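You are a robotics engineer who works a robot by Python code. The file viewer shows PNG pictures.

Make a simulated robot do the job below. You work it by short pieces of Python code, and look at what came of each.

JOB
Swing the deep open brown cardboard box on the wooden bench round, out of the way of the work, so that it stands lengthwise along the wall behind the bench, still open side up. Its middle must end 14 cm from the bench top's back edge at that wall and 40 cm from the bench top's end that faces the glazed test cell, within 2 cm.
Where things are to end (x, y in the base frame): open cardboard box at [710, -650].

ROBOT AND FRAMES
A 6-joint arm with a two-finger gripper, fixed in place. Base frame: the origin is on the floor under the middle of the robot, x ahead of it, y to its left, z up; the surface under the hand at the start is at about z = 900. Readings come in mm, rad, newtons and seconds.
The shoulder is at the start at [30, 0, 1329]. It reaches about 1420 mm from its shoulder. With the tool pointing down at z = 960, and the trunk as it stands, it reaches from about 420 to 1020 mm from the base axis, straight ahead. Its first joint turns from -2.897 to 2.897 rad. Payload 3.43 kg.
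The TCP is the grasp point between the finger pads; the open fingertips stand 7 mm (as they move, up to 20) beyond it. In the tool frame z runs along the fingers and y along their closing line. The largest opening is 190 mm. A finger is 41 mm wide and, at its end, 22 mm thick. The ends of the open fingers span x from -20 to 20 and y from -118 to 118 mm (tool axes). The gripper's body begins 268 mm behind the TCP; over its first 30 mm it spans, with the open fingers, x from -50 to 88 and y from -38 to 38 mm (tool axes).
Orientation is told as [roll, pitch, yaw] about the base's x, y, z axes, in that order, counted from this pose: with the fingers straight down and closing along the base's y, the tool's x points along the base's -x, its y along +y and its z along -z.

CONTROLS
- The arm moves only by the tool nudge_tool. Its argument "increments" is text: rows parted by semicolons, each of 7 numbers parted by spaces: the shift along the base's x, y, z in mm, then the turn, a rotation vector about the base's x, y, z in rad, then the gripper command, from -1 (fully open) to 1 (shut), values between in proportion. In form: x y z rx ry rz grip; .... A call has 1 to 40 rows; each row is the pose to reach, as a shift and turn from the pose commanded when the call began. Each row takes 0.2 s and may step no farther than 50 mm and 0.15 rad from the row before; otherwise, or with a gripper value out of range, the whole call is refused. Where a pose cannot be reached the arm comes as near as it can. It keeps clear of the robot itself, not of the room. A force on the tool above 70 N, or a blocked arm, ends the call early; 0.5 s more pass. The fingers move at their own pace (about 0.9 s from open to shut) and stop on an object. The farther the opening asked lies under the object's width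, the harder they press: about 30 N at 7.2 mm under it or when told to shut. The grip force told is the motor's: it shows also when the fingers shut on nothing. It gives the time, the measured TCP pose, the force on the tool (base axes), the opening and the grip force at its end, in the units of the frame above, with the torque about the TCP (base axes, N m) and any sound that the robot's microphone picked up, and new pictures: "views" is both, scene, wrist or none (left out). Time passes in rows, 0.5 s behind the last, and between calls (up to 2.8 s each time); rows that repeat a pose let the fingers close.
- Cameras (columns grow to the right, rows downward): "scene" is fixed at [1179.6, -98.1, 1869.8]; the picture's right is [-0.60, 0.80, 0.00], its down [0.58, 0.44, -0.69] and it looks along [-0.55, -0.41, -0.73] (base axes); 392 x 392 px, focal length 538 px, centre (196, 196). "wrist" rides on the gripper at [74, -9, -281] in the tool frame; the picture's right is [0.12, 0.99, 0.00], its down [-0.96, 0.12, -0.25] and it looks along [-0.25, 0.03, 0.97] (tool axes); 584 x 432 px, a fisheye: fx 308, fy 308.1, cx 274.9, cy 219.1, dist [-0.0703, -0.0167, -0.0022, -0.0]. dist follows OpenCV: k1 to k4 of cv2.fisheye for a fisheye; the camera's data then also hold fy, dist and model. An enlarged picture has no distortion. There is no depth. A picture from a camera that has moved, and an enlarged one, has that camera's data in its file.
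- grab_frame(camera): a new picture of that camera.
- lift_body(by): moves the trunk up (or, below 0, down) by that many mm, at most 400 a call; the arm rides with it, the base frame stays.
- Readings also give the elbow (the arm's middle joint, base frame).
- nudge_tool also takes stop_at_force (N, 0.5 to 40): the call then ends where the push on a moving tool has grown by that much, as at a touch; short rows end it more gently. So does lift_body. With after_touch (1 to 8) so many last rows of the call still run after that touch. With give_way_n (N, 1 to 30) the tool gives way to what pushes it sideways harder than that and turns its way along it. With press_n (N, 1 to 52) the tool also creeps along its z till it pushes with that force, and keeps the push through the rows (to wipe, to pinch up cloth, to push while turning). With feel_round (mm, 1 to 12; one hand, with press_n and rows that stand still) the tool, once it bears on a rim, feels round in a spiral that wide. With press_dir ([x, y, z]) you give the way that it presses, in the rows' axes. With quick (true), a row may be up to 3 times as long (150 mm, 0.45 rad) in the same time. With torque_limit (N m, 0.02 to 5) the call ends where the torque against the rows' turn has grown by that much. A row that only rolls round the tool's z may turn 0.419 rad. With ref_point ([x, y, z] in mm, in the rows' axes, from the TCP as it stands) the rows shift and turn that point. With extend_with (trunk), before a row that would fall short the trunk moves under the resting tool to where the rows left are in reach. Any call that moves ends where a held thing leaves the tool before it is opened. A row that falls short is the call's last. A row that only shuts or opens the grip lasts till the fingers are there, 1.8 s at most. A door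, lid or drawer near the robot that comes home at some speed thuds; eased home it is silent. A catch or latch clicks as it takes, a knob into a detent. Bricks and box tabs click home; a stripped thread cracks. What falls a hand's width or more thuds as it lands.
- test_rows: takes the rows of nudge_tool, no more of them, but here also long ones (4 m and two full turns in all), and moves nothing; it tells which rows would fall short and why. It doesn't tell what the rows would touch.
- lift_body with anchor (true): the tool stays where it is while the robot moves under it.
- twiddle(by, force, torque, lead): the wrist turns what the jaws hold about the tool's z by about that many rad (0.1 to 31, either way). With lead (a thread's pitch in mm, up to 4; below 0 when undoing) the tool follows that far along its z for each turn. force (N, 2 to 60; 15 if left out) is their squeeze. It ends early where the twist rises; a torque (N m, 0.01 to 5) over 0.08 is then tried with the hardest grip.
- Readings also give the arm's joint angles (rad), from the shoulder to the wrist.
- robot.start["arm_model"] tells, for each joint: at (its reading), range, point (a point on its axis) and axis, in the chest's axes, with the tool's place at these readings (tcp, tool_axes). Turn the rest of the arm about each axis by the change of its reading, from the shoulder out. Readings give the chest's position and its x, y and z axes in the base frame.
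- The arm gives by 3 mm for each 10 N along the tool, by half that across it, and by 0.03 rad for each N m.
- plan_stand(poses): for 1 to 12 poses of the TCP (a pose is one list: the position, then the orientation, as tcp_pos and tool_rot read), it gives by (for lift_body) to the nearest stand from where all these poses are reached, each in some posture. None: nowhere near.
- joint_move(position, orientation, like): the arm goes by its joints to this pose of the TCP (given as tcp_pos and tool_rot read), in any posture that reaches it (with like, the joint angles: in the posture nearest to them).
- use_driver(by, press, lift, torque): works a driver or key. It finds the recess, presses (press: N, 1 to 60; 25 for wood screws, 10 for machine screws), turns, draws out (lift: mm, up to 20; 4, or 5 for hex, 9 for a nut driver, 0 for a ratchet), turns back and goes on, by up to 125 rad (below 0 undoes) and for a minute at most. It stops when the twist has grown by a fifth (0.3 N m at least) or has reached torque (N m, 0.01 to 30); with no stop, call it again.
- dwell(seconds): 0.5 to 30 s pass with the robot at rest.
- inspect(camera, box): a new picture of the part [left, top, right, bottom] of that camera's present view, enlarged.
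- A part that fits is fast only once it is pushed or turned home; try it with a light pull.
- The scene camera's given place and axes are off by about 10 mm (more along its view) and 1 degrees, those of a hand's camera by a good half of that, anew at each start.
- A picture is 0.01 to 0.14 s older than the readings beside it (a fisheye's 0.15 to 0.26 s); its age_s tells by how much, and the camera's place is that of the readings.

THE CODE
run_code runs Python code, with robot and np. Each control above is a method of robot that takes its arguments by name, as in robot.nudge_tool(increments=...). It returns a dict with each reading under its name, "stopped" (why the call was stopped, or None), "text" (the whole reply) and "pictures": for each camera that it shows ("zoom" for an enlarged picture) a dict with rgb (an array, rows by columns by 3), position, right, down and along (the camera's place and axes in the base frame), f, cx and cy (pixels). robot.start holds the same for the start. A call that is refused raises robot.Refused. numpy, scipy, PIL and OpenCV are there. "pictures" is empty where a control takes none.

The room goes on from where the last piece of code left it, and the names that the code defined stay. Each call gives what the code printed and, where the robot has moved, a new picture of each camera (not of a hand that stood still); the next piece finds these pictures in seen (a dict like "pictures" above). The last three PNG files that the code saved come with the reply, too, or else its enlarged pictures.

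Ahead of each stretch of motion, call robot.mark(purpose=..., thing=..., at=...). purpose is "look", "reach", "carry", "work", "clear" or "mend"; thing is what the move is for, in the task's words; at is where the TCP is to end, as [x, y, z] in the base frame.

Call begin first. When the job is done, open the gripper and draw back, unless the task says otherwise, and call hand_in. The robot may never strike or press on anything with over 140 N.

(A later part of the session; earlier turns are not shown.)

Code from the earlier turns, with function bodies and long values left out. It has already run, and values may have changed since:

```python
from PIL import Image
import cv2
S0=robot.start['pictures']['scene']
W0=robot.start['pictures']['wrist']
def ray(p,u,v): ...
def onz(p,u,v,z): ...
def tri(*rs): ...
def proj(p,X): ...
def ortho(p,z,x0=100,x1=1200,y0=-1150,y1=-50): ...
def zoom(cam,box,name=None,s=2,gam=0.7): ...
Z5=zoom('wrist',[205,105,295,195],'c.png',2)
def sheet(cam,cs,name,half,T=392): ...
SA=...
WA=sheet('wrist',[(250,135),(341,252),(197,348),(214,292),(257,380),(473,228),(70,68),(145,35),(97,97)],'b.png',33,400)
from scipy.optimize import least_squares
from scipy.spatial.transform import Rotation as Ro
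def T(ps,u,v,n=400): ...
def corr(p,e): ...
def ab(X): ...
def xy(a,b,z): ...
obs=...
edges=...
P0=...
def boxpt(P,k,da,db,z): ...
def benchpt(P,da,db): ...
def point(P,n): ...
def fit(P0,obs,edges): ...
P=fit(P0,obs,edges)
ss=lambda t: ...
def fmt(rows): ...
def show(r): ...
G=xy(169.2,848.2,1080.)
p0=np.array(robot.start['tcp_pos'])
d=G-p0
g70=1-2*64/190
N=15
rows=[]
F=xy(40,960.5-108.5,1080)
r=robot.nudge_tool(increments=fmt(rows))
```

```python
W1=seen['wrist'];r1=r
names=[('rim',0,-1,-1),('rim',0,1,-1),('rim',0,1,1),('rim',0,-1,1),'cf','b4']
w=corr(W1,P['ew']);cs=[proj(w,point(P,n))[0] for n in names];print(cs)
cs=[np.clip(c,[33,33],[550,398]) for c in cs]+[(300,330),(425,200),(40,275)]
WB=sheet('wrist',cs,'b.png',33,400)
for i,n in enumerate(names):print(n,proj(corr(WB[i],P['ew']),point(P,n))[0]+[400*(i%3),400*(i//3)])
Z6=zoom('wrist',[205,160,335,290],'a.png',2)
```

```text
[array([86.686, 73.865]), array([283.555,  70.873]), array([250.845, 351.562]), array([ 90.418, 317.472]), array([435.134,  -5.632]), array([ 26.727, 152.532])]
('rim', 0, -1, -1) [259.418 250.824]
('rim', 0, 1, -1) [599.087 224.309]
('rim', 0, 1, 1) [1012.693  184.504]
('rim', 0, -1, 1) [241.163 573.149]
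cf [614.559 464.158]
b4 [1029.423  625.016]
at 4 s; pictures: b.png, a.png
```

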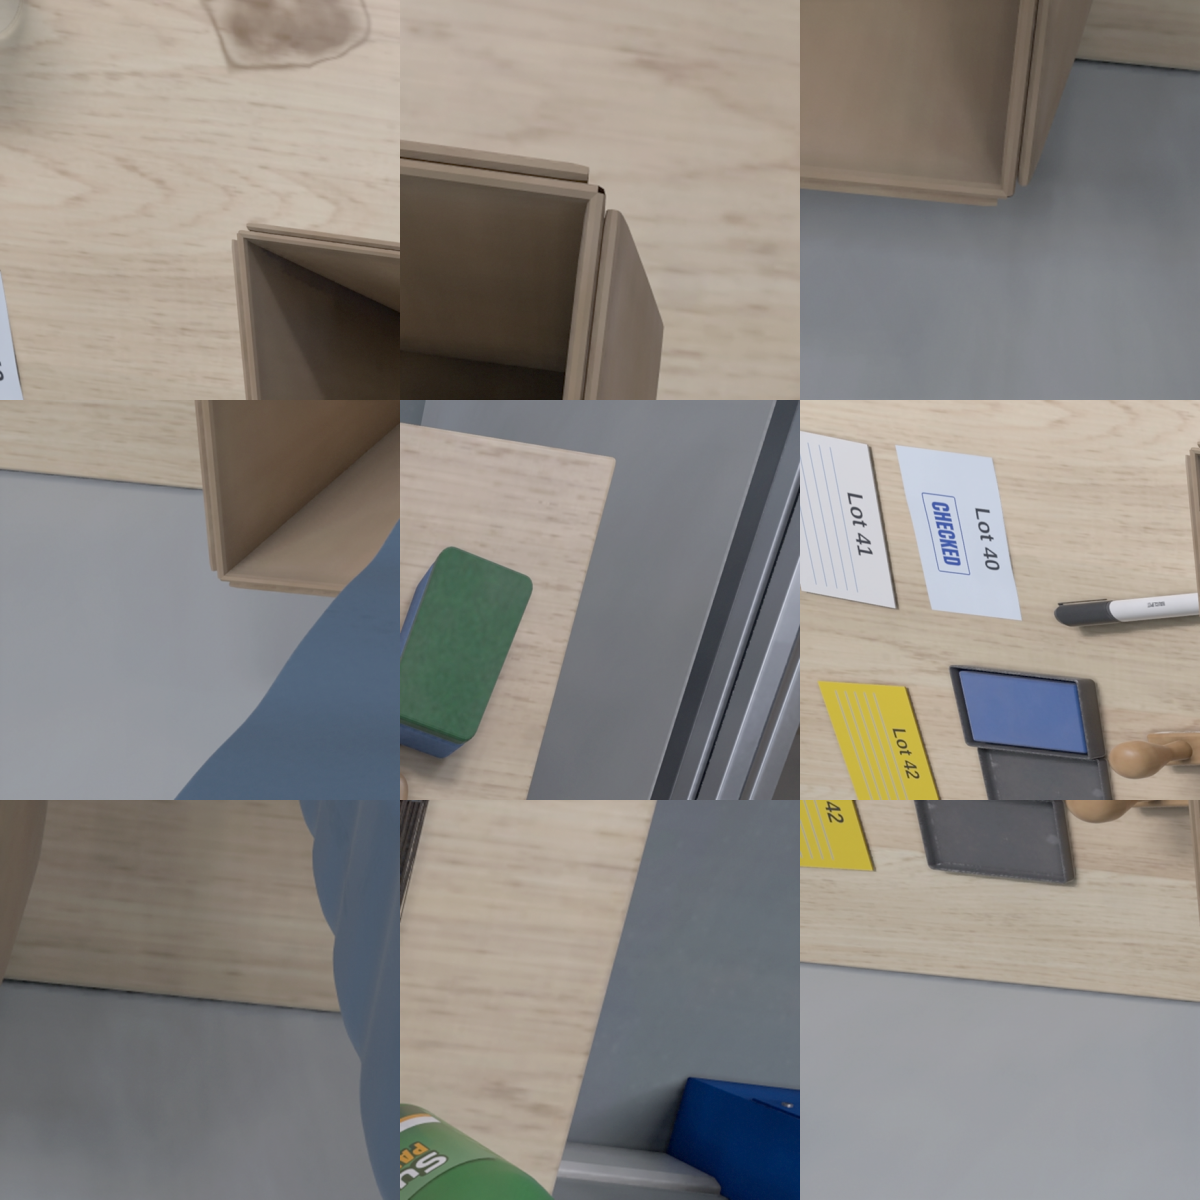

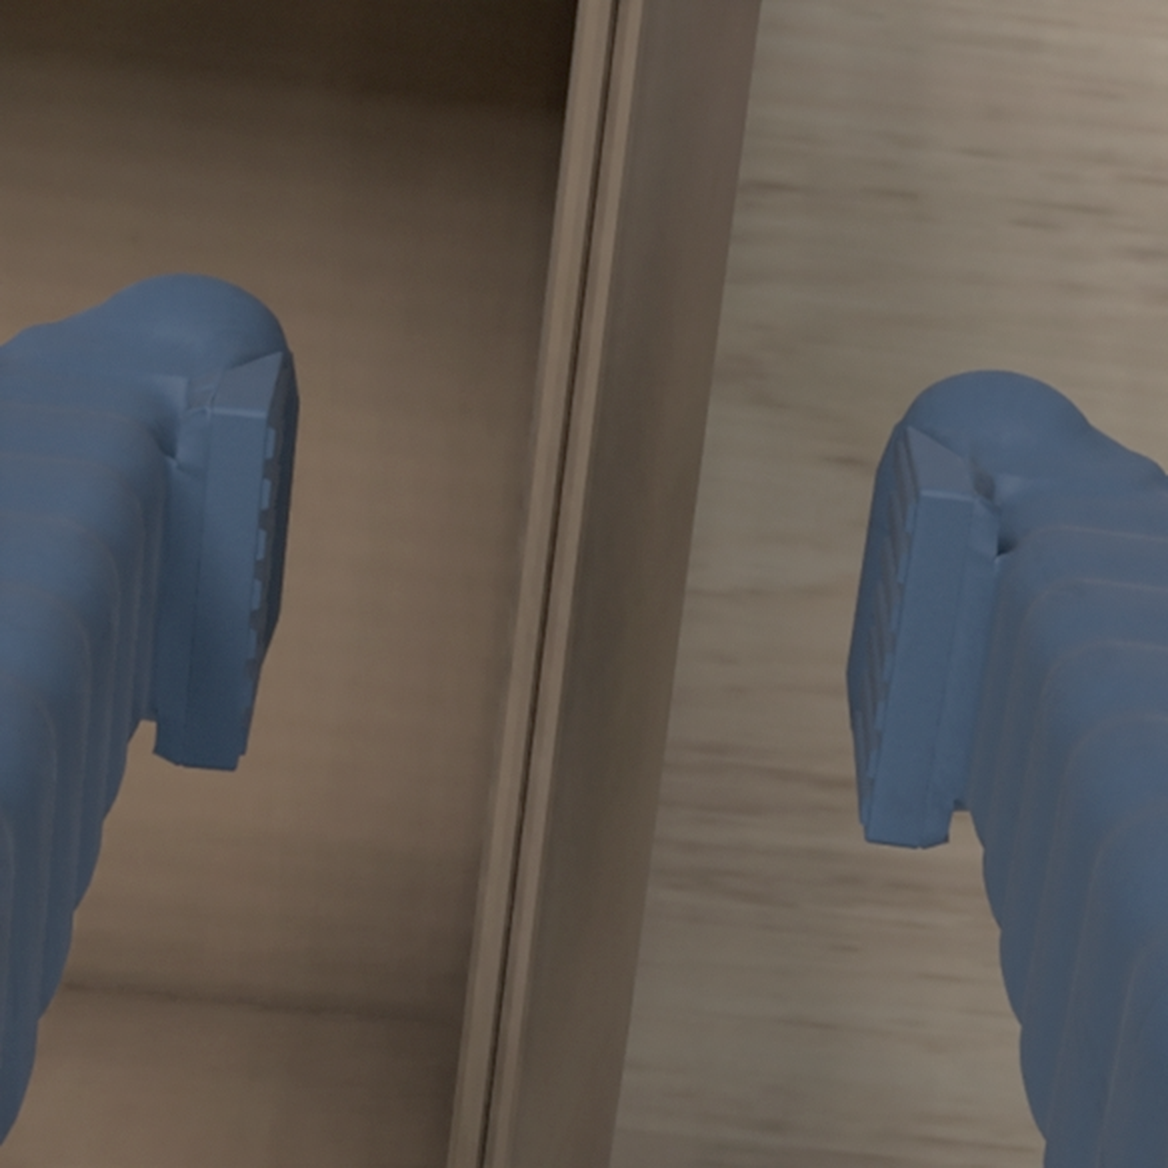

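```python
obs+=[('w',*T(WB,248,241),names[0]),('w',*T(WB,590,199),names[1]),('w',*T(WB,1003,187),names[2]),('w',*T(WB,226,573),names[3]),('w',*T(WB,616,458),'cf'),
('w',*T(WB,931,609),'b1'),('w',*T(WB,896,446),'b2'),('w',*T(WB,992,458),'b3'),('w',*T(WB,1021,620),'b4'),('w',*T(WB,819,682),'y2'),('w',*T(WB,906,687),'y3'),('w',*T(WB,874,870),'y4')]
edges+=[('w',*T(WB,5,980),'back'),('w',*T(WB,338,1012),'back'),('w',*T(WB,801,962),'back'),('w',*T(WB,1198,1001),'back'),('w',*T(WB,656,801),'end'),('w',*T(WB,555,1190),'end')]
P=fit(P,obs,edges);print('target by bench',benchpt(P,-400,-140),ab(benchpt(P,-400,-140)),ab(r1['tcp_pos']))
print('screen corner',tri(ray(corr(W0,P['ew']),533/2,840/2),ray(corr(W1,P['ew']),428,367)),tri(ray(corr(W0,P['ew']),555/2,833/2),ray(corr(W1,P['ew']),437,352)))
```

```text
es [-7.061  4.782 21.527  0.01  -0.009 -0.004] +- [3.972 2.977 5.3   0.002 0.004 0.004]
ew [ 0.43  -1.584  4.979 -0.007  0.009  0.   ] +- [1.212 1.533 3.353 0.001 0.002 0.005]
dim [199.888 278.878 197.121] +- [0.967 1.336 1.302]
box0 [ 60.73  846.113  -0.002] +- [0.716 0.83  0.005]
bench [ 430.514 1092.557   -0.     684.105  905.354] +- [2.354 2.49  0.005 3.394 3.261]
[-0.3  0.1  0.  -0.3 -1.6 -0.3  1.5 -0.4 -0.5  0.8  0.4  0.8 -0.   0.2  1.4 -0.6 -1.   0.6 -1.   0.4 -0.   0.4 -0.  -0.2  0.1  0.1  0.3  0.2 -0.2 -0.3 -0.
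 -0.2  0.1 -0.1 -0.2 -0.1  0.2 -0.4 -0.  -0.4 -0.  -0.2  0.2 -0.4 -0.  -0.3  0.3  0.1  0.2 -0.   0.  -0.1 -0.3  0.4 -0.2  0.1 -0.9 -1.2 -0.2  0.9  0.  -1.
  0.9  0.2 -0.1 -0.6  0.5  0.4 -0.1  0.1  0.   0.2  0.4  0.4  0.4 -0.  -0.1  0.3  0.   0.5 -0.4 -0.   0.4  0.1 -1.  -0.2  0.7 -0.1  0.  -1.   0.3  0.6  0.5
 -0.2 -0.3  0.1  0.4 -1.   0.7  1.8  0.8 -0.8 -0.3  0.1 -0.4  0.8 -1.   1.2  0.   1.3]
target by bench [ 695.097 -651.902  905.354] [ 30.544 952.472 905.354] [ 167.867  846.265 1081.6  ]
screen corner (array([1071.1, -440.6, 1043.7]), [np.float64(0.1), np.float64(0.1)]) (array([1064.2, -415.5, 1033.8]), [np.float64(0.6), np.float64(0.6)])
at 4 s; pictures: none, as the robot has not moved
```

```python
r=robot.nudge_tool(increments=fmt([[0,0,0,0,0,0,1]]));show(r);r2=r
Z=zoom('scene',[85,145,285,345],'a.png',2);Z6=zoom('wrist',[205,160,335,290],'b.png',1)
```

```text
{'stopped': None, 'clock': 4.8, 'tcp_pos': [718.4, -479.1, 1081.9], 'tool_rot': [-0.004, -0.002, -0.788], 'contact_force': [0.0, -0.1, 0.2], 'ft_torque': [-0.01, 0.04, -0.03], 'opening': 11.6, 'grasp_force': 29.7}
at 5 s; pictures: scene, wrist, a.png, b.png
```

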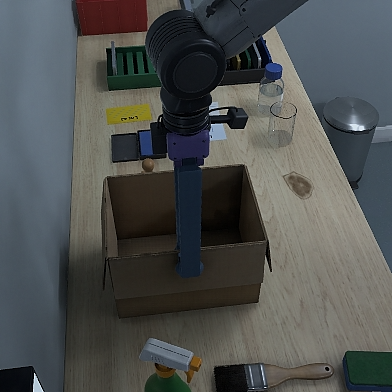

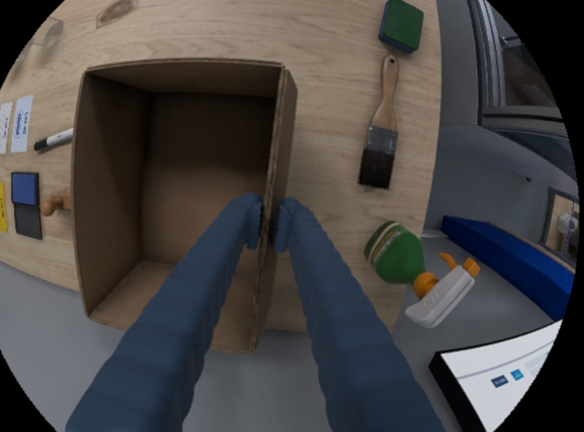

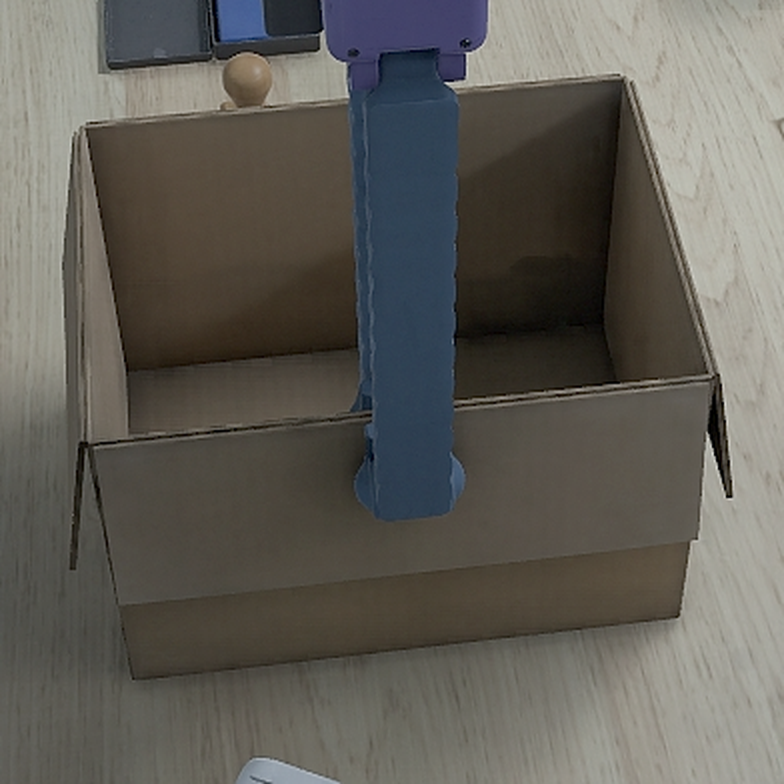

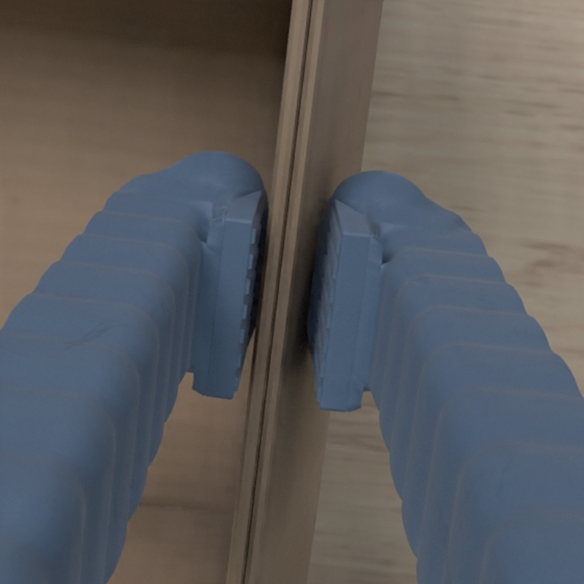

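```python
Cg=np.array([38.,958.]);Fg=xy(Cg[0],Cg[1]-107,1081)
robot.mark(purpose='carry',thing='open cardboard box',at=Fg.round().tolist())
r=robot.nudge_tool(increments=fmt([[0,0,40*ss(i/5),0,0,0,1] for i in range(1,6)]));show(r);r3=r
Z=zoom('scene',[85,135,285,335],'a.png',2);Z6=zoom('wrist',[205,160,335,290],'b.png',1)
```

```text
{'stopped': None, 'clock': 6.3, 'tcp_pos': [718.3, -479.5, 1119.9], 'tool_rot': [-0.002, 0.001, -0.789], 'contact_force': [0.5, -0.9, -3.1], 'ft_torque': [0.15, -0.13, -0.05], 'opening': 11.6, 'grasp_force': 29.6}
at 6 s; pictures: scene, wrist, a.png, b.png
```

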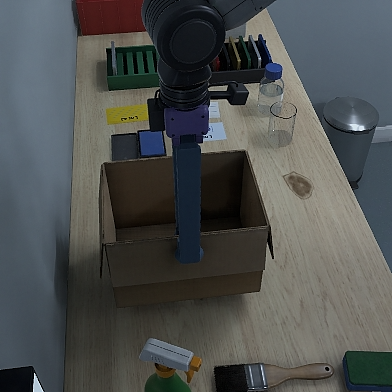

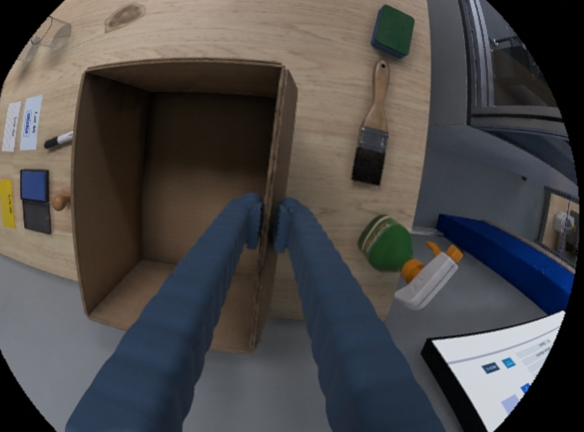

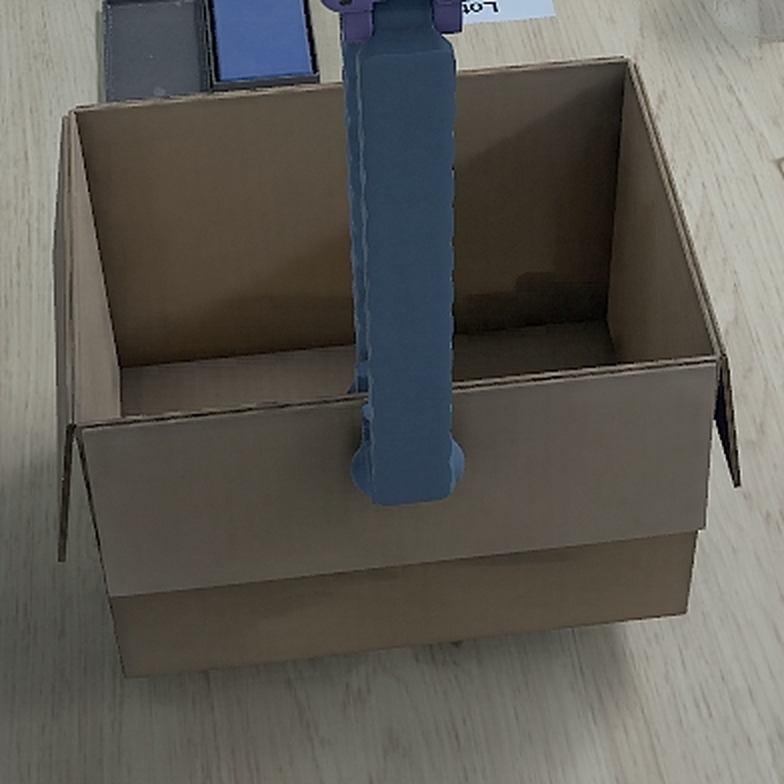

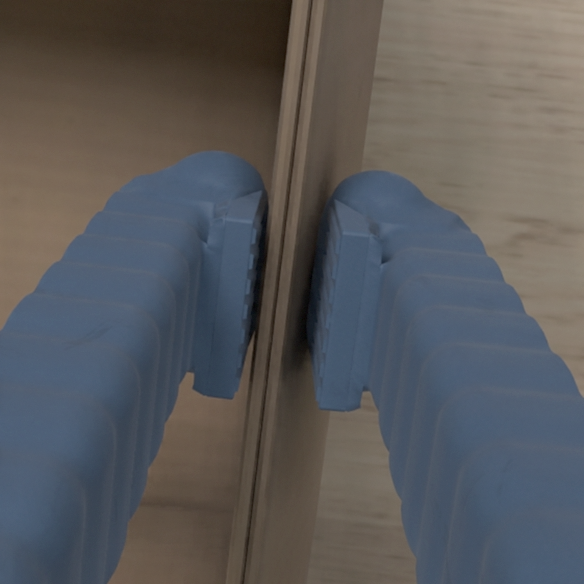

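```python
print('flap edge',ab(onz(corr(Z5,P['ew']),545/2,325/2,1003))-[*P['box0'][:2],0])
c0=np.array([60.7,846.1]);tcp=np.array(r3['tcp_pos']);off=tcp-xy(*c0,tcp[2]);print(ab(off))
outl=np.array([xy(sa*A,sb*B,0) for sa in(-1,1) for sb in(-1,1) for A,B in((124,141),(101,164))])
c1=np.array([38.,948.]);N=22;rows=[]
for i in range(1,N+1):
    t=i/N;th=(np.pi/2+.003)*ss(t/.85);Rz=Ro.from_rotvec([0,0,th])
    c=np.array([c0[0]+(c1[0]-c0[0])*ss(t),c0[1]+(c1[1]-c0[1])*ss((t-.3)/.7)])
    X=xy(*c,tcp[2])+Rz.apply(off);d=X-tcp;d[2]=-20*ss((t-.55)/.45)
    o=np.array([ab(q) for q in Rz.apply(outl)+xy(*c,0)])
    rows.append([*d,0,0,th,1]);print(d.round(),round(th,2),'a',o[:,0].min().round(),o[:,0].max().round(),'bmax',o[:,1].max().round())
    assert o[:,1].max()<1077
print(robot.test_rows(increments=fmt(rows))['text'])
r=robot.nudge_tool(increments=fmt(rows));show(r);r4=r
```

```text
flap edge [-118.211 -138.095 1003.   ]
[108.157   0.873   0.   ]
[-1.  1. -0.] 0.01 a -65.0 186.0 bmax 1011.0
[-4.  3. -0.] 0.05 a -71.0 191.0 bmax 1015.0
[-9.  7. -0.] 0.11 a -79.0 198.0 bmax 1020.0
[-17.  12.  -0.] 0.19 a -89.0 207.0 bmax 1026.0
[-26.  16.  -0.] 0.28 a -100.0 216.0 bmax 1031.0
[-37.  20.  -0.] 0.38 a -111.0 224.0 bmax 1036.0
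[-49.  24.  -0.] 0.5 a -121.0 231.0 bmax 1039.0
[-61.  24.  -0.] 0.62 a -129.0 237.0 bmax 1041.0
[-73.  22.  -0.] 0.74 a -134.0 239.0 bmax 1042.0
[-83.  16.  -0.] 0.87 a -140.0 241.0 bmax 1045.0
[-92.   8.  -0.] 0.99 a -143.0 242.0 bmax 1047.0
[-100.   -3.   -0.] 1.11 a -144.0 240.0 bmax 1048.0
[-105.  -15.   -0.] 1.22 a -142.0 235.0 bmax 1049.0
[-109.  -28.   -2.] 1.33 a -139.0 228.0 bmax 1049.0
[-111.  -41.   -4.] 1.41 a -134.0 221.0 bmax 1049.0
[-111.  -53.   -7.] 1.48 a -130.0 214.0 bmax 1049.0
[-110.  -64.  -10.] 1.54 a -126.0 208.0 bmax 1051.0
[-107.  -73.  -13.] 1.57 a -124.0 204.0 bmax 1055.0
[-104.  -79.  -16.] 1.57 a -125.0 203.0 bmax 1062.0
[-100.  -83.  -18.] 1.57 a -126.0 203.0 bmax 1068.0
[-98. -86. -19.] 1.57 a -126.0 202.0 bmax 1071.0
[-97. -87. -20.] 1.57 a -126.0 202.0 bmax 1072.0
every row is in reach
{'stopped': 'stopped in row 8: the held thing left the tool; the commanded pose is now the measured one', 'clock': 8.3, 'tcp_pos': [667.5, -455.0, 1121.9], 'tool_rot': [0.003, 0.003, -0.263], 'contact_force': [0.1, 0.8, -0.1], 'ft_torque': [0.02, 0.03, 0.0], 'opening': 0.1, 'grasp_force': 28.1}
at 8 s; pictures: scene, wrist
```

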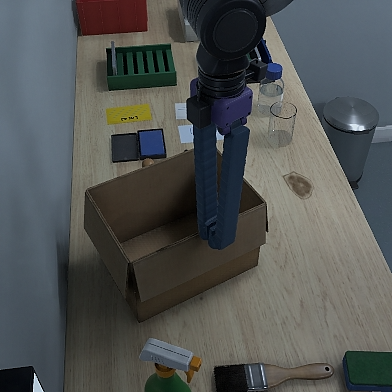

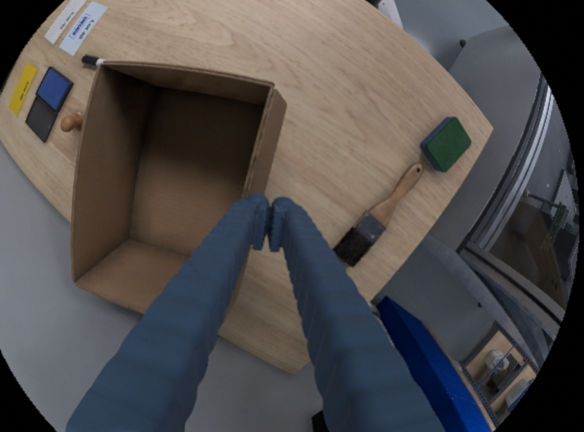

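```python
print(r4['text'])
W2=seen['wrist'];S2=seen['scene']
WC=sheet('wrist',[(102,64),(272,86),(76,281),(155,87),(130,238),(293,373),(491,129),(85,33),(45,105)],'b.png',33,400)
SC=sheet('scene',[(88,191),(130,263),(263,204),(139,321),(258,263),(150,160)],'a.png',33,400)
```

```text
clock: 8.3
tcp_pos: [667.5, -455.0, 1121.9]
tool_rot: [0.003, 0.003, -0.263]
contact_force: [0.1, 0.8, -0.1]
ft_torque: [0.02, 0.03, 0.0]
opening: 0.1
grasp_force: 28.1
joint angles: [0.621, 0.695, 0.0, 1.461, 0.0, 0.99, -0.358]
elbow: [354.8, -235.0, 1737.0]
joints allow a turn about the tool's z of: [3.316, -2.618]
trunk travel left (down, up): [-306.0, 134.0]
chest position: [-0.1, -0.4, 1328.5]
chest axes: [[1.0, 0.0, -0.0012], [0.0, 1.0, 0.0003], [0.0012, -0.0003, 1.0]]
stopped in row 8: the held thing left the tool; the commanded pose is now the measured one
at 8 s; pictures: b.png, a.png
```

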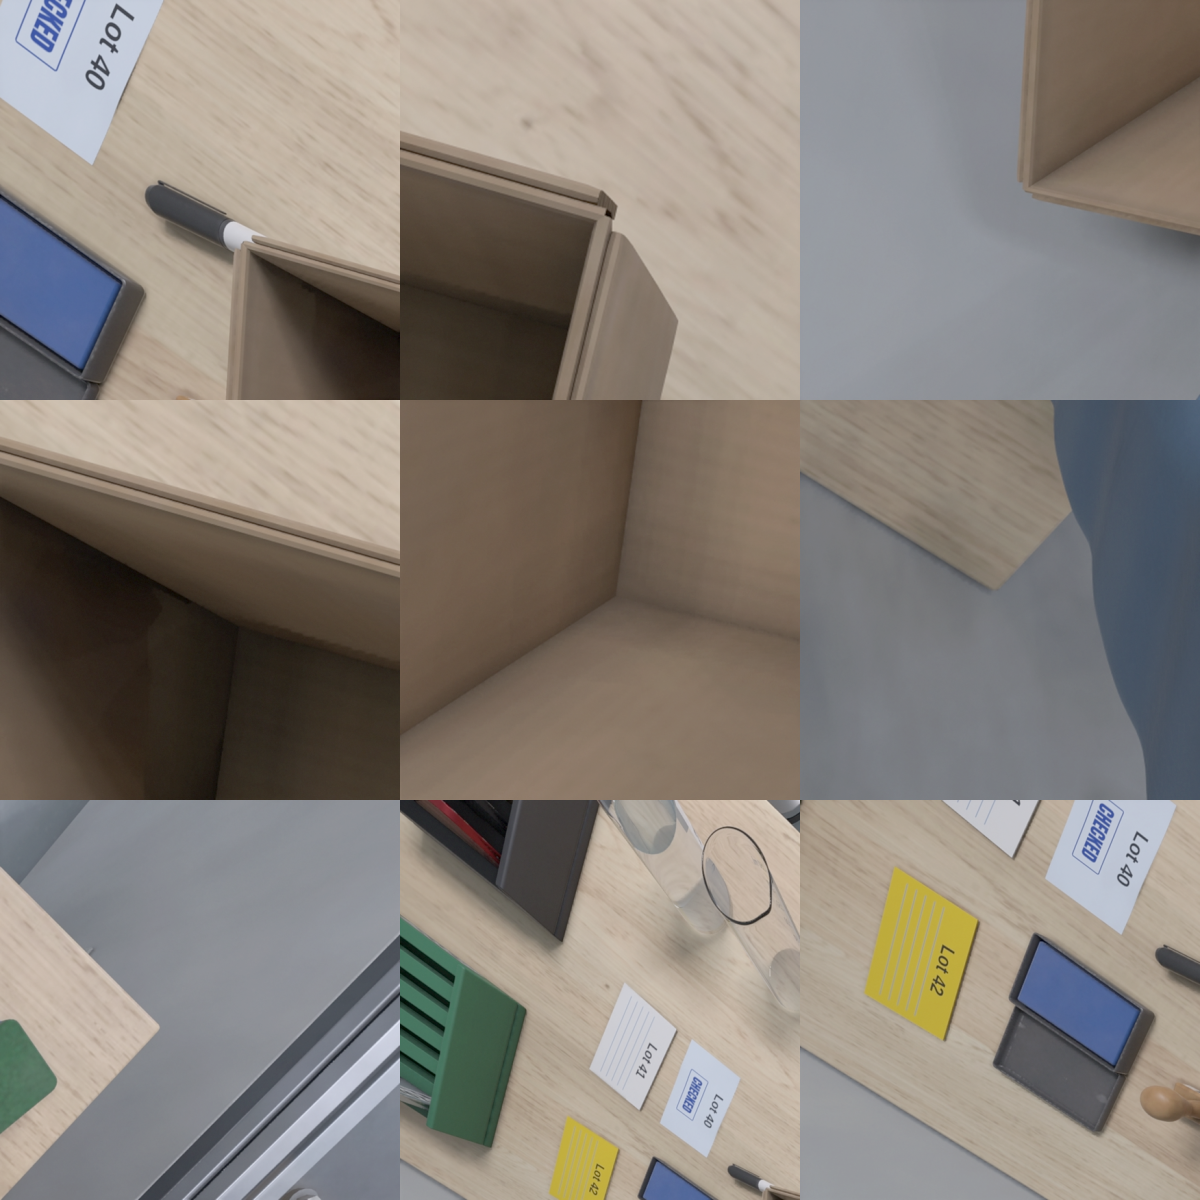

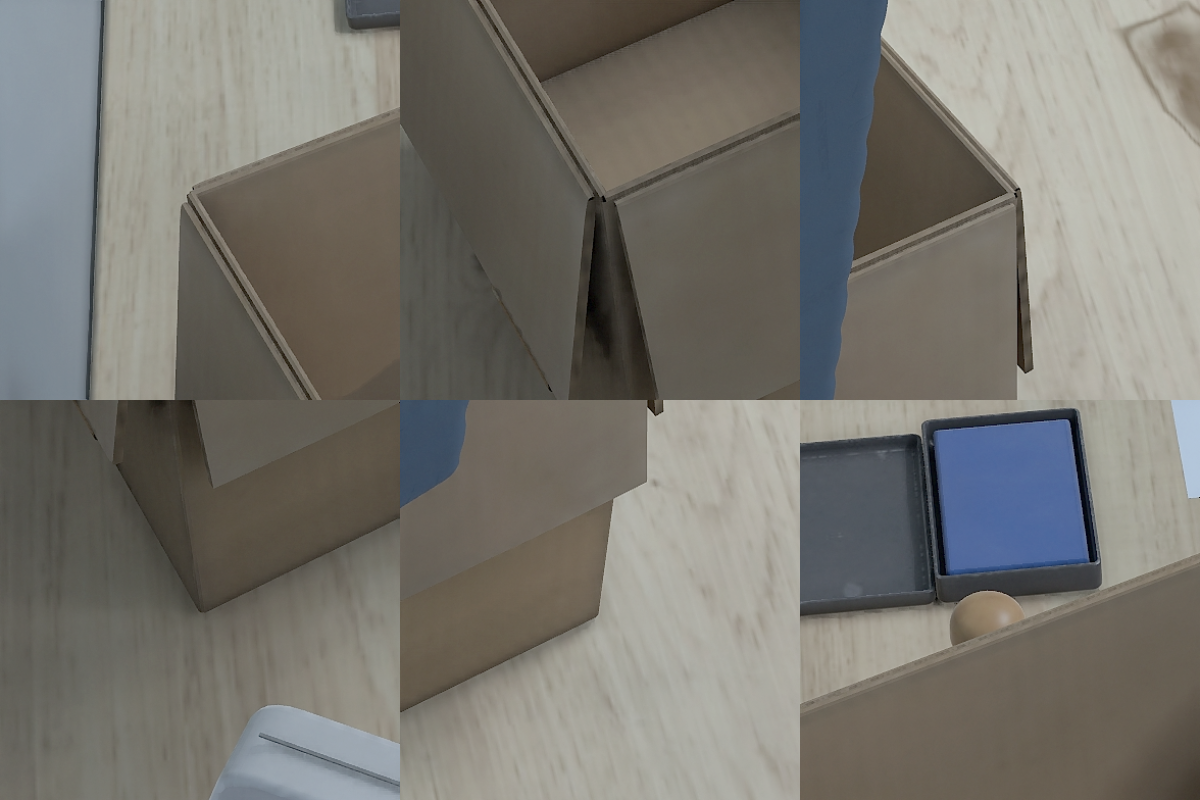

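```python
obs+=[('w',*T(WC,251,249),('rim',1,-1,-1)),('w',*T(WC,596,220),('rim',1,1,-1)),('w',*T(WC,1033,186),('rim',1,-1,1)),('w',*T(WC,239,626),('inb',1,-1,-1)),('w',*T(WC,616,595),('inb',1,-1,1)),
('w',*T(WC,995,592),'cb'),('w',*T(WC,161,1027),'cf'),('w',*T(WC,93,164),'b4'),('w',*T(WC,660,1123),'b1'),('w',*T(WC,692,1039),'b2'),('w',*T(WC,741,1078),'b3'),
('w',*T(WC,865,993),'y1'),('w',*T(WC,895,867),'y2'),('w',*T(WC,978,920),'y3'),('w',*T(WC,944,1040),'y4'),
('s',*T(SC,198,194),('rim',1,-1,1)),('s',*T(SC,606,191),('rim',1,1,1)),('s',*T(SC,1008,192),('rim',1,1,-1)),('s',*T(SC,202,613),('bot',1,1,1)),('s',*T(SC,598,616),('bot',1,1,-1))]
edges+=[('s',*T(SC,104,2),'back'),('s',*T(SC,90,398),'back'),('w',*T(WC,801,470),'back'),('w',*T(WC,801,1046),'back'),('w',*T(WC,1038,1199),'back')]
P['box1']=np.array([50,850,.35]);P=fit(P,obs,edges)
print('target by bench',benchpt(P,-400,-140),ab(benchpt(P,-400,-140)))
tcp=np.array(r4['tcp_pos']);print('tcp in box frame',ab(Ro.from_rotvec([0,0,-P['box1'][2]]).apply(tcp-boxpt(P,1,0,0,P['dim'][2]))))
```

```text
es [-7.231  5.411  6.48   0.009 -0.007 -0.005] +- [3.368 2.777 4.633 0.002 0.003 0.003]
ew [ 3.189 -3.47  -0.405 -0.008  0.01   0.001] +- [1.043 1.361 3.25  0.001 0.002 0.004]
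dim [202.168 282.465 200.464] +- [0.796 1.124 1.056]
box0 [ 62.065 844.03   -0.002] +- [0.634 0.721 0.004]
bench [ 437.468 1094.55    -0.001  694.865  902.324] +- [1.923 2.035 0.004 2.948 3.21 ]
box1 [ 33.418 855.589   0.387] +- [0.659 0.704 0.004]
[ 0.4 -0.9  0.4 -0.9 -1.  -1.4  2.5 -1.8 -0.1 -0.2  0.2  0.1  0.3  1.6  1.7  0.2 -0.8  1.6 -0.8  0.5  0.1  0.5 -0.2 -0.3  0.1  0.1  0.4  0.1  0.2  0.4  0.
  0.3  0.2  0.3  0.   0.4  0.2 -0.7 -0.  -0.6 -0.  -0.4  0.2 -0.2 -0.  -0.   0.3  0.1  0.3  0.   0.4  0.7 -0.5  1.1  0.2  0.5 -0.  -0.3 -1.3  2.2 -0.1 -2.8
  2.2 -0.3 -0.5  0.1  1.3  0.5  0.6  0.2  0.6  0.3  1.5  0.5  1.6  0.1  1.   0.4  1.4  0.2 -1.1 -1.2  1.3 -1.9 -1.9  0.7 -0.  -0.7 -0.9  0.9  0.2  0.2 -0.4
 -1.1 -1.1 -1.  -0.7 -0.9 -0.4 -0.6 -0.6 -0.7 -0.6 -0.3 -0.8 -1.2 -1.  -1.1 -1.7 -0.8 -0.5  1.4 -0.3  0.7 -1.5  1.2 -1.2  2.3  0.3  1.  -0.6 -0.2  0.3  0.4
 -0.9 -0.5  0.2 -0.5  0.2 -1.3  0.   0.9  0.8 -0.1 -0.1  0.4  0.7  0.6  0.4 -0.4 -0.8  2.  -1.   0.8  0.5  0.8 -0.6 -0.4  0.8 -0.9 -0.1 -1.1  1.4  0.1  0.6]
target by bench [ 701.322 -648.182  902.324] [ 37.575 954.243 902.324]
tcp in box frame [131.553 -13.14   19.111]
at 8 s; pictures: none, as the robot has not moved
```

```python
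G2=boxpt(P,1,109,0,P['dim'][2]-46);d=G2-tcp;dy=(-np.pi/4+P['box1'][2])-r4['tool_rot'][2];print(G2,d,dy)
robot.mark(purpose='mend',thing='open cardboard box',at=G2.round().tolist())
hs=[0,.15,.55,.9,1,1,1,1,1,1];zs=[8,16,19,17,10,-4,-23,-43,-58,d[2]];gs=[1,.8,.45,g70,g70,g70,g70,g70,g70,g70]
rows=[[d[0]*h,d[1]*h,z,0,0,dy*h,g] for h,z,g in zip(hs,zs,gs)]
r=robot.nudge_tool(increments=fmt(rows));show(r);r5=r
Z6=zoom('wrist',[205,160,335,290],'b.png',1)
```

```text
[ 670.871 -480.884 1056.789] [  3.371 -25.884 -65.111] -0.13502890816053065
{'stopped': None, 'clock': 10.6, 'tcp_pos': [670.7, -481.2, 1055.9], 'tool_rot': [0.0, 0.003, -0.4], 'contact_force': [0.0, 0.0, -0.3], 'ft_torque': [0.02, 0.0, 0.0], 'opening': 64.2, 'grasp_force': 0.0}
at 11 s; pictures: scene, wrist, b.png
```

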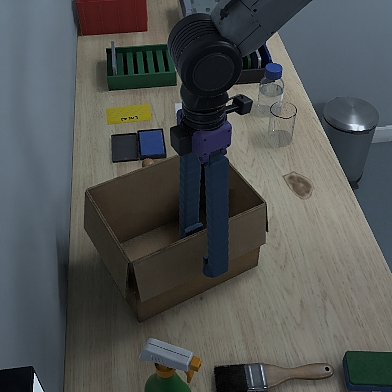

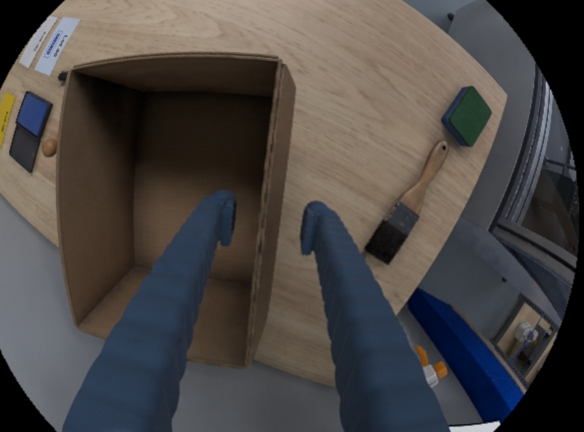

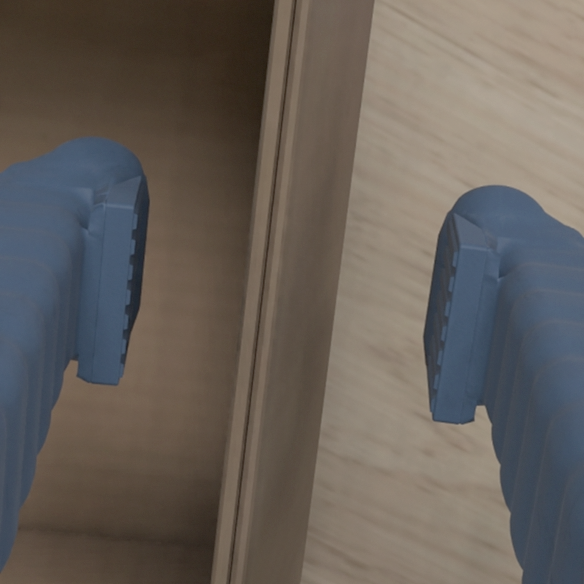

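```python
r=robot.nudge_tool(increments=fmt([[0,0,0,0,0,0,1]]));show(r);r6=r
Z6=zoom('wrist',[205,160,335,290],'b.png',1)
def swing(c0,th0,c1,tcp,N,dz=0):
    off=tcp-xy(*c0,tcp[2]);rows=[]
    for i in range(1,N+1):
        t=i/N;th=(np.pi/2-th0)*ss(t/.85);Rz=Ro.from_rotvec([0,0,th])
        c=np.array([c0[0]+(c1[0]-c0[0])*ss(t)+10*np.sin(np.pi*t)**2,c0[1]+(c1[1]-c0[1])*ss((t-.2)/.8)])
        d=xy(*c,tcp[2])+Rz.apply(off)-tcp;d[2]=dz*ss(t/.15)*ss((1-t)/.15)
        o=np.array([ab(q) for q in Ro.from_rotvec([0,0,th+th0]).apply(outl)+xy(*c,0)])
        rows.append([*d,0,0,th,1]);print(d.round(),round(th,2),'a',o[:,0].min().round(),o[:,0].max().round(),'bmax',o[:,1].max().round())
    return rows
rows=swing(P['box1'][:2],P['box1'][2],[40,957],np.array(r6['tcp_pos']),24,1)
w=corr(W0,P['ew']);print('stamp',[ab(onz(w,u/2,v/2,905)) for u,v in[(285,271),(268,295),(252,243)]],'marker',ab(onz(w,373/2,203/2,908)))
```

```text
{'stopped': None, 'clock': 11.3, 'tcp_pos': [669.6, -482.0, 1057.2], 'tool_rot': [-0.002, 0.003, -0.401], 'contact_force': [1.3, -0.1, 1.6], 'ft_torque': [0.0, 0.12, 0.08], 'opening': 16.1, 'grasp_force': 29.5}
[-1.  0.  0.] 0.01 a -135.0 202.0 bmax 1046.0
[-3.  2.  1.] 0.03 a -136.0 205.0 bmax 1047.0
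[-6.  4.  1.] 0.07 a -138.0 209.0 bmax 1047.0
[-10.   6.   1.] 0.12 a -140.0 213.0 bmax 1048.0
[-15.   9.   1.] 0.18 a -142.0 218.0 bmax 1048.0
[-20.  10.   1.] 0.25 a -144.0 223.0 bmax 1049.0
[-26.  11.   1.] 0.32 a -145.0 227.0 bmax 1049.0
[-30.   9.   1.] 0.4 a -145.0 230.0 bmax 1050.0
[-35.   6.   1.] 0.49 a -147.0 235.0 bmax 1054.0
[-39.   2.   1.] 0.57 a -147.0 238.0 bmax 1056.0
[-43.  -4.   1.] 0.66 a -146.0 239.0 bmax 1058.0
[-46. -12.   1.] 0.75 a -145.0 238.0 bmax 1060.0
[-49. -21.   1.] 0.83 a -142.0 236.0 bmax 1060.0
[-51. -30.   1.] 0.91 a -138.0 232.0 bmax 1061.0
[-52. -40.   1.] 0.98 a -135.0 228.0 bmax 1061.0
[-53. -50.   1.] 1.04 a -131.0 222.0 bmax 1061.0
[-52. -59.   1.] 1.1 a -127.0 217.0 bmax 1062.0
[-51. -68.   1.] 1.14 a -124.0 212.0 bmax 1064.0
[-50. -76.   1.] 1.17 a -123.0 209.0 bmax 1066.0
[-48. -81.   1.] 1.18 a -122.0 206.0 bmax 1070.0
[-45. -85.   1.] 1.18 a -123.0 205.0 bmax 1074.0
[-43. -88.   1.] 1.18 a -123.0 205.0 bmax 1078.0
[-42. -90.   0.] 1.18 a -124.0 204.0 bmax 1080.0
[-41. -91.   0.] 1.18 a -124.0 204.0 bmax 1081.0
stamp [array([-195.63 ,  878.695,  905.   ]), array([-190.204,  909.563,  905.   ]), array([-247.802,  889.56 ,  905.   ])] marker [-183.229  764.157  908.   ]
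at 11 s; pictures: scene, wrist, b.png
```

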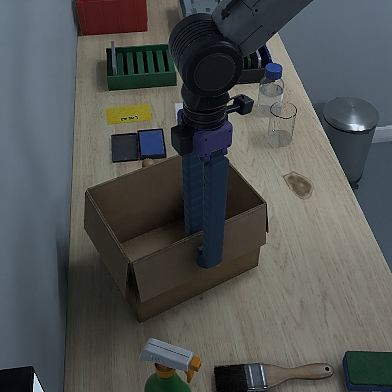

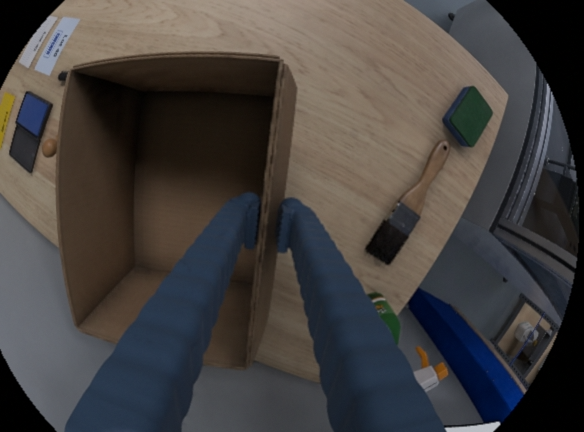

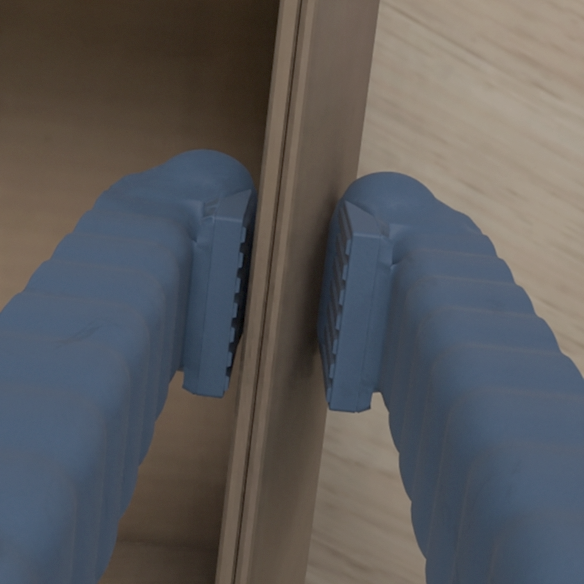

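```python
print(robot.test_rows(increments=fmt(rows))['text'])
robot.mark(purpose='carry',thing='open cardboard box',at=(np.array(r6['tcp_pos'])+rows[-1][:3]).round().tolist())
r=robot.nudge_tool(increments=fmt(rows));print(r['text']);r7=r
Z6=zoom('wrist',[205,160,335,290],'b.png',1);Z=zoom('scene',[45,130,245,330],'a.png',2)
```

```text
every row is in reach
clock: 16.8
tcp_pos: [629.7, -571.8, 1056.8]
tool_rot: [0.004, 0.002, 0.787]
contact_force: [0.1, -0.4, 1.3]
ft_torque: [0.14, 0.09, 0.02]
opening: 16.1
grasp_force: 29.9
joint angles: [0.763, 0.827, 0.0, 1.347, 0.0, 0.969, -1.55]
elbow: [356.0, -310.2, 1681.0]
joints allow a turn about the tool's z of: [4.538, -1.396]
trunk travel left (down, up): [-306.0, 134.0]
chest position: [-0.6, -0.1, 1328.5]
chest axes: [[1.0, 0.0, -0.0008], [0.0, 1.0, 0.0001], [0.0008, -0.0001, 1.0]]
at 17 s; pictures: scene, wrist, b.png, a.png
```

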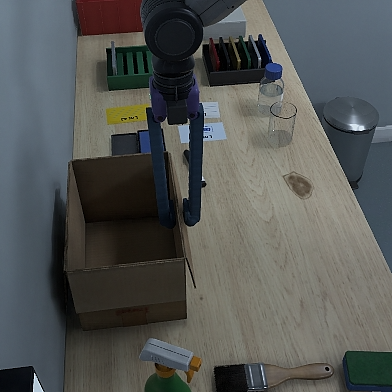

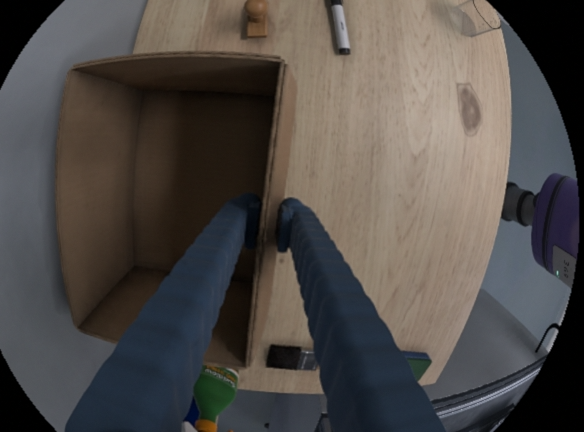

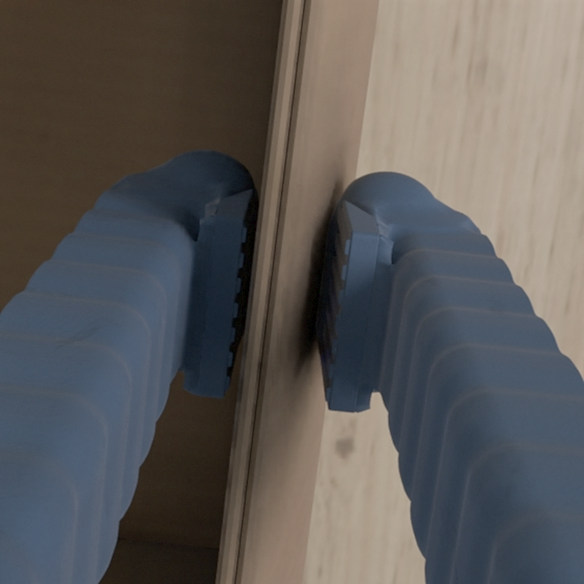

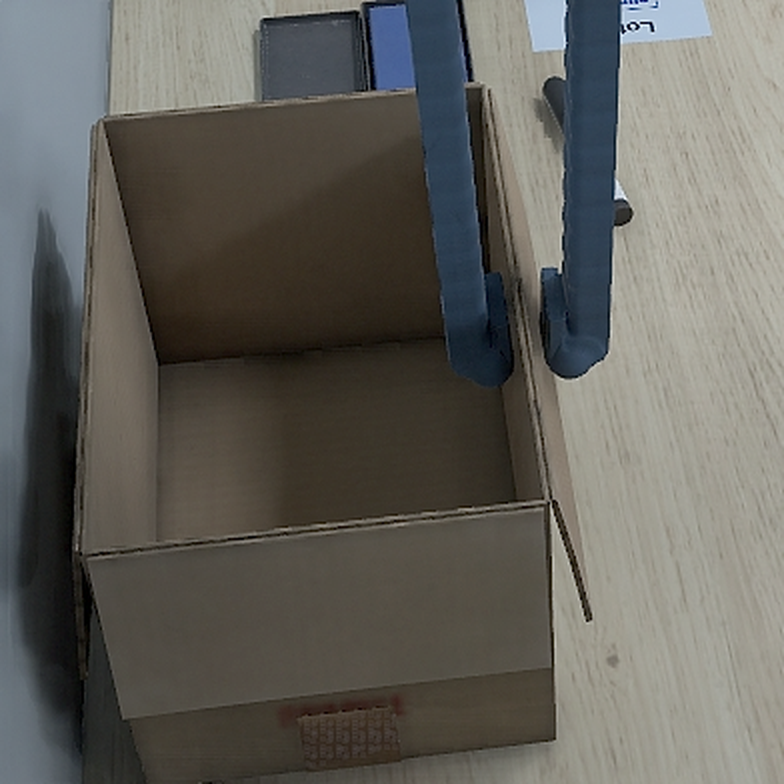

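```python
WD=sheet('wrist',[(74,70),(281,60),(247,365),(82,328),(140,35),(275,392),(425,380),(505,130),(260,33)],'b.png',33,400)
SD=sheet('scene',[(71,161),(168,153),(184,258),(67,271),(82,329),(187,319)],'a.png',33,400)
```

```text
at 17 s; pictures: b.png, a.png
```

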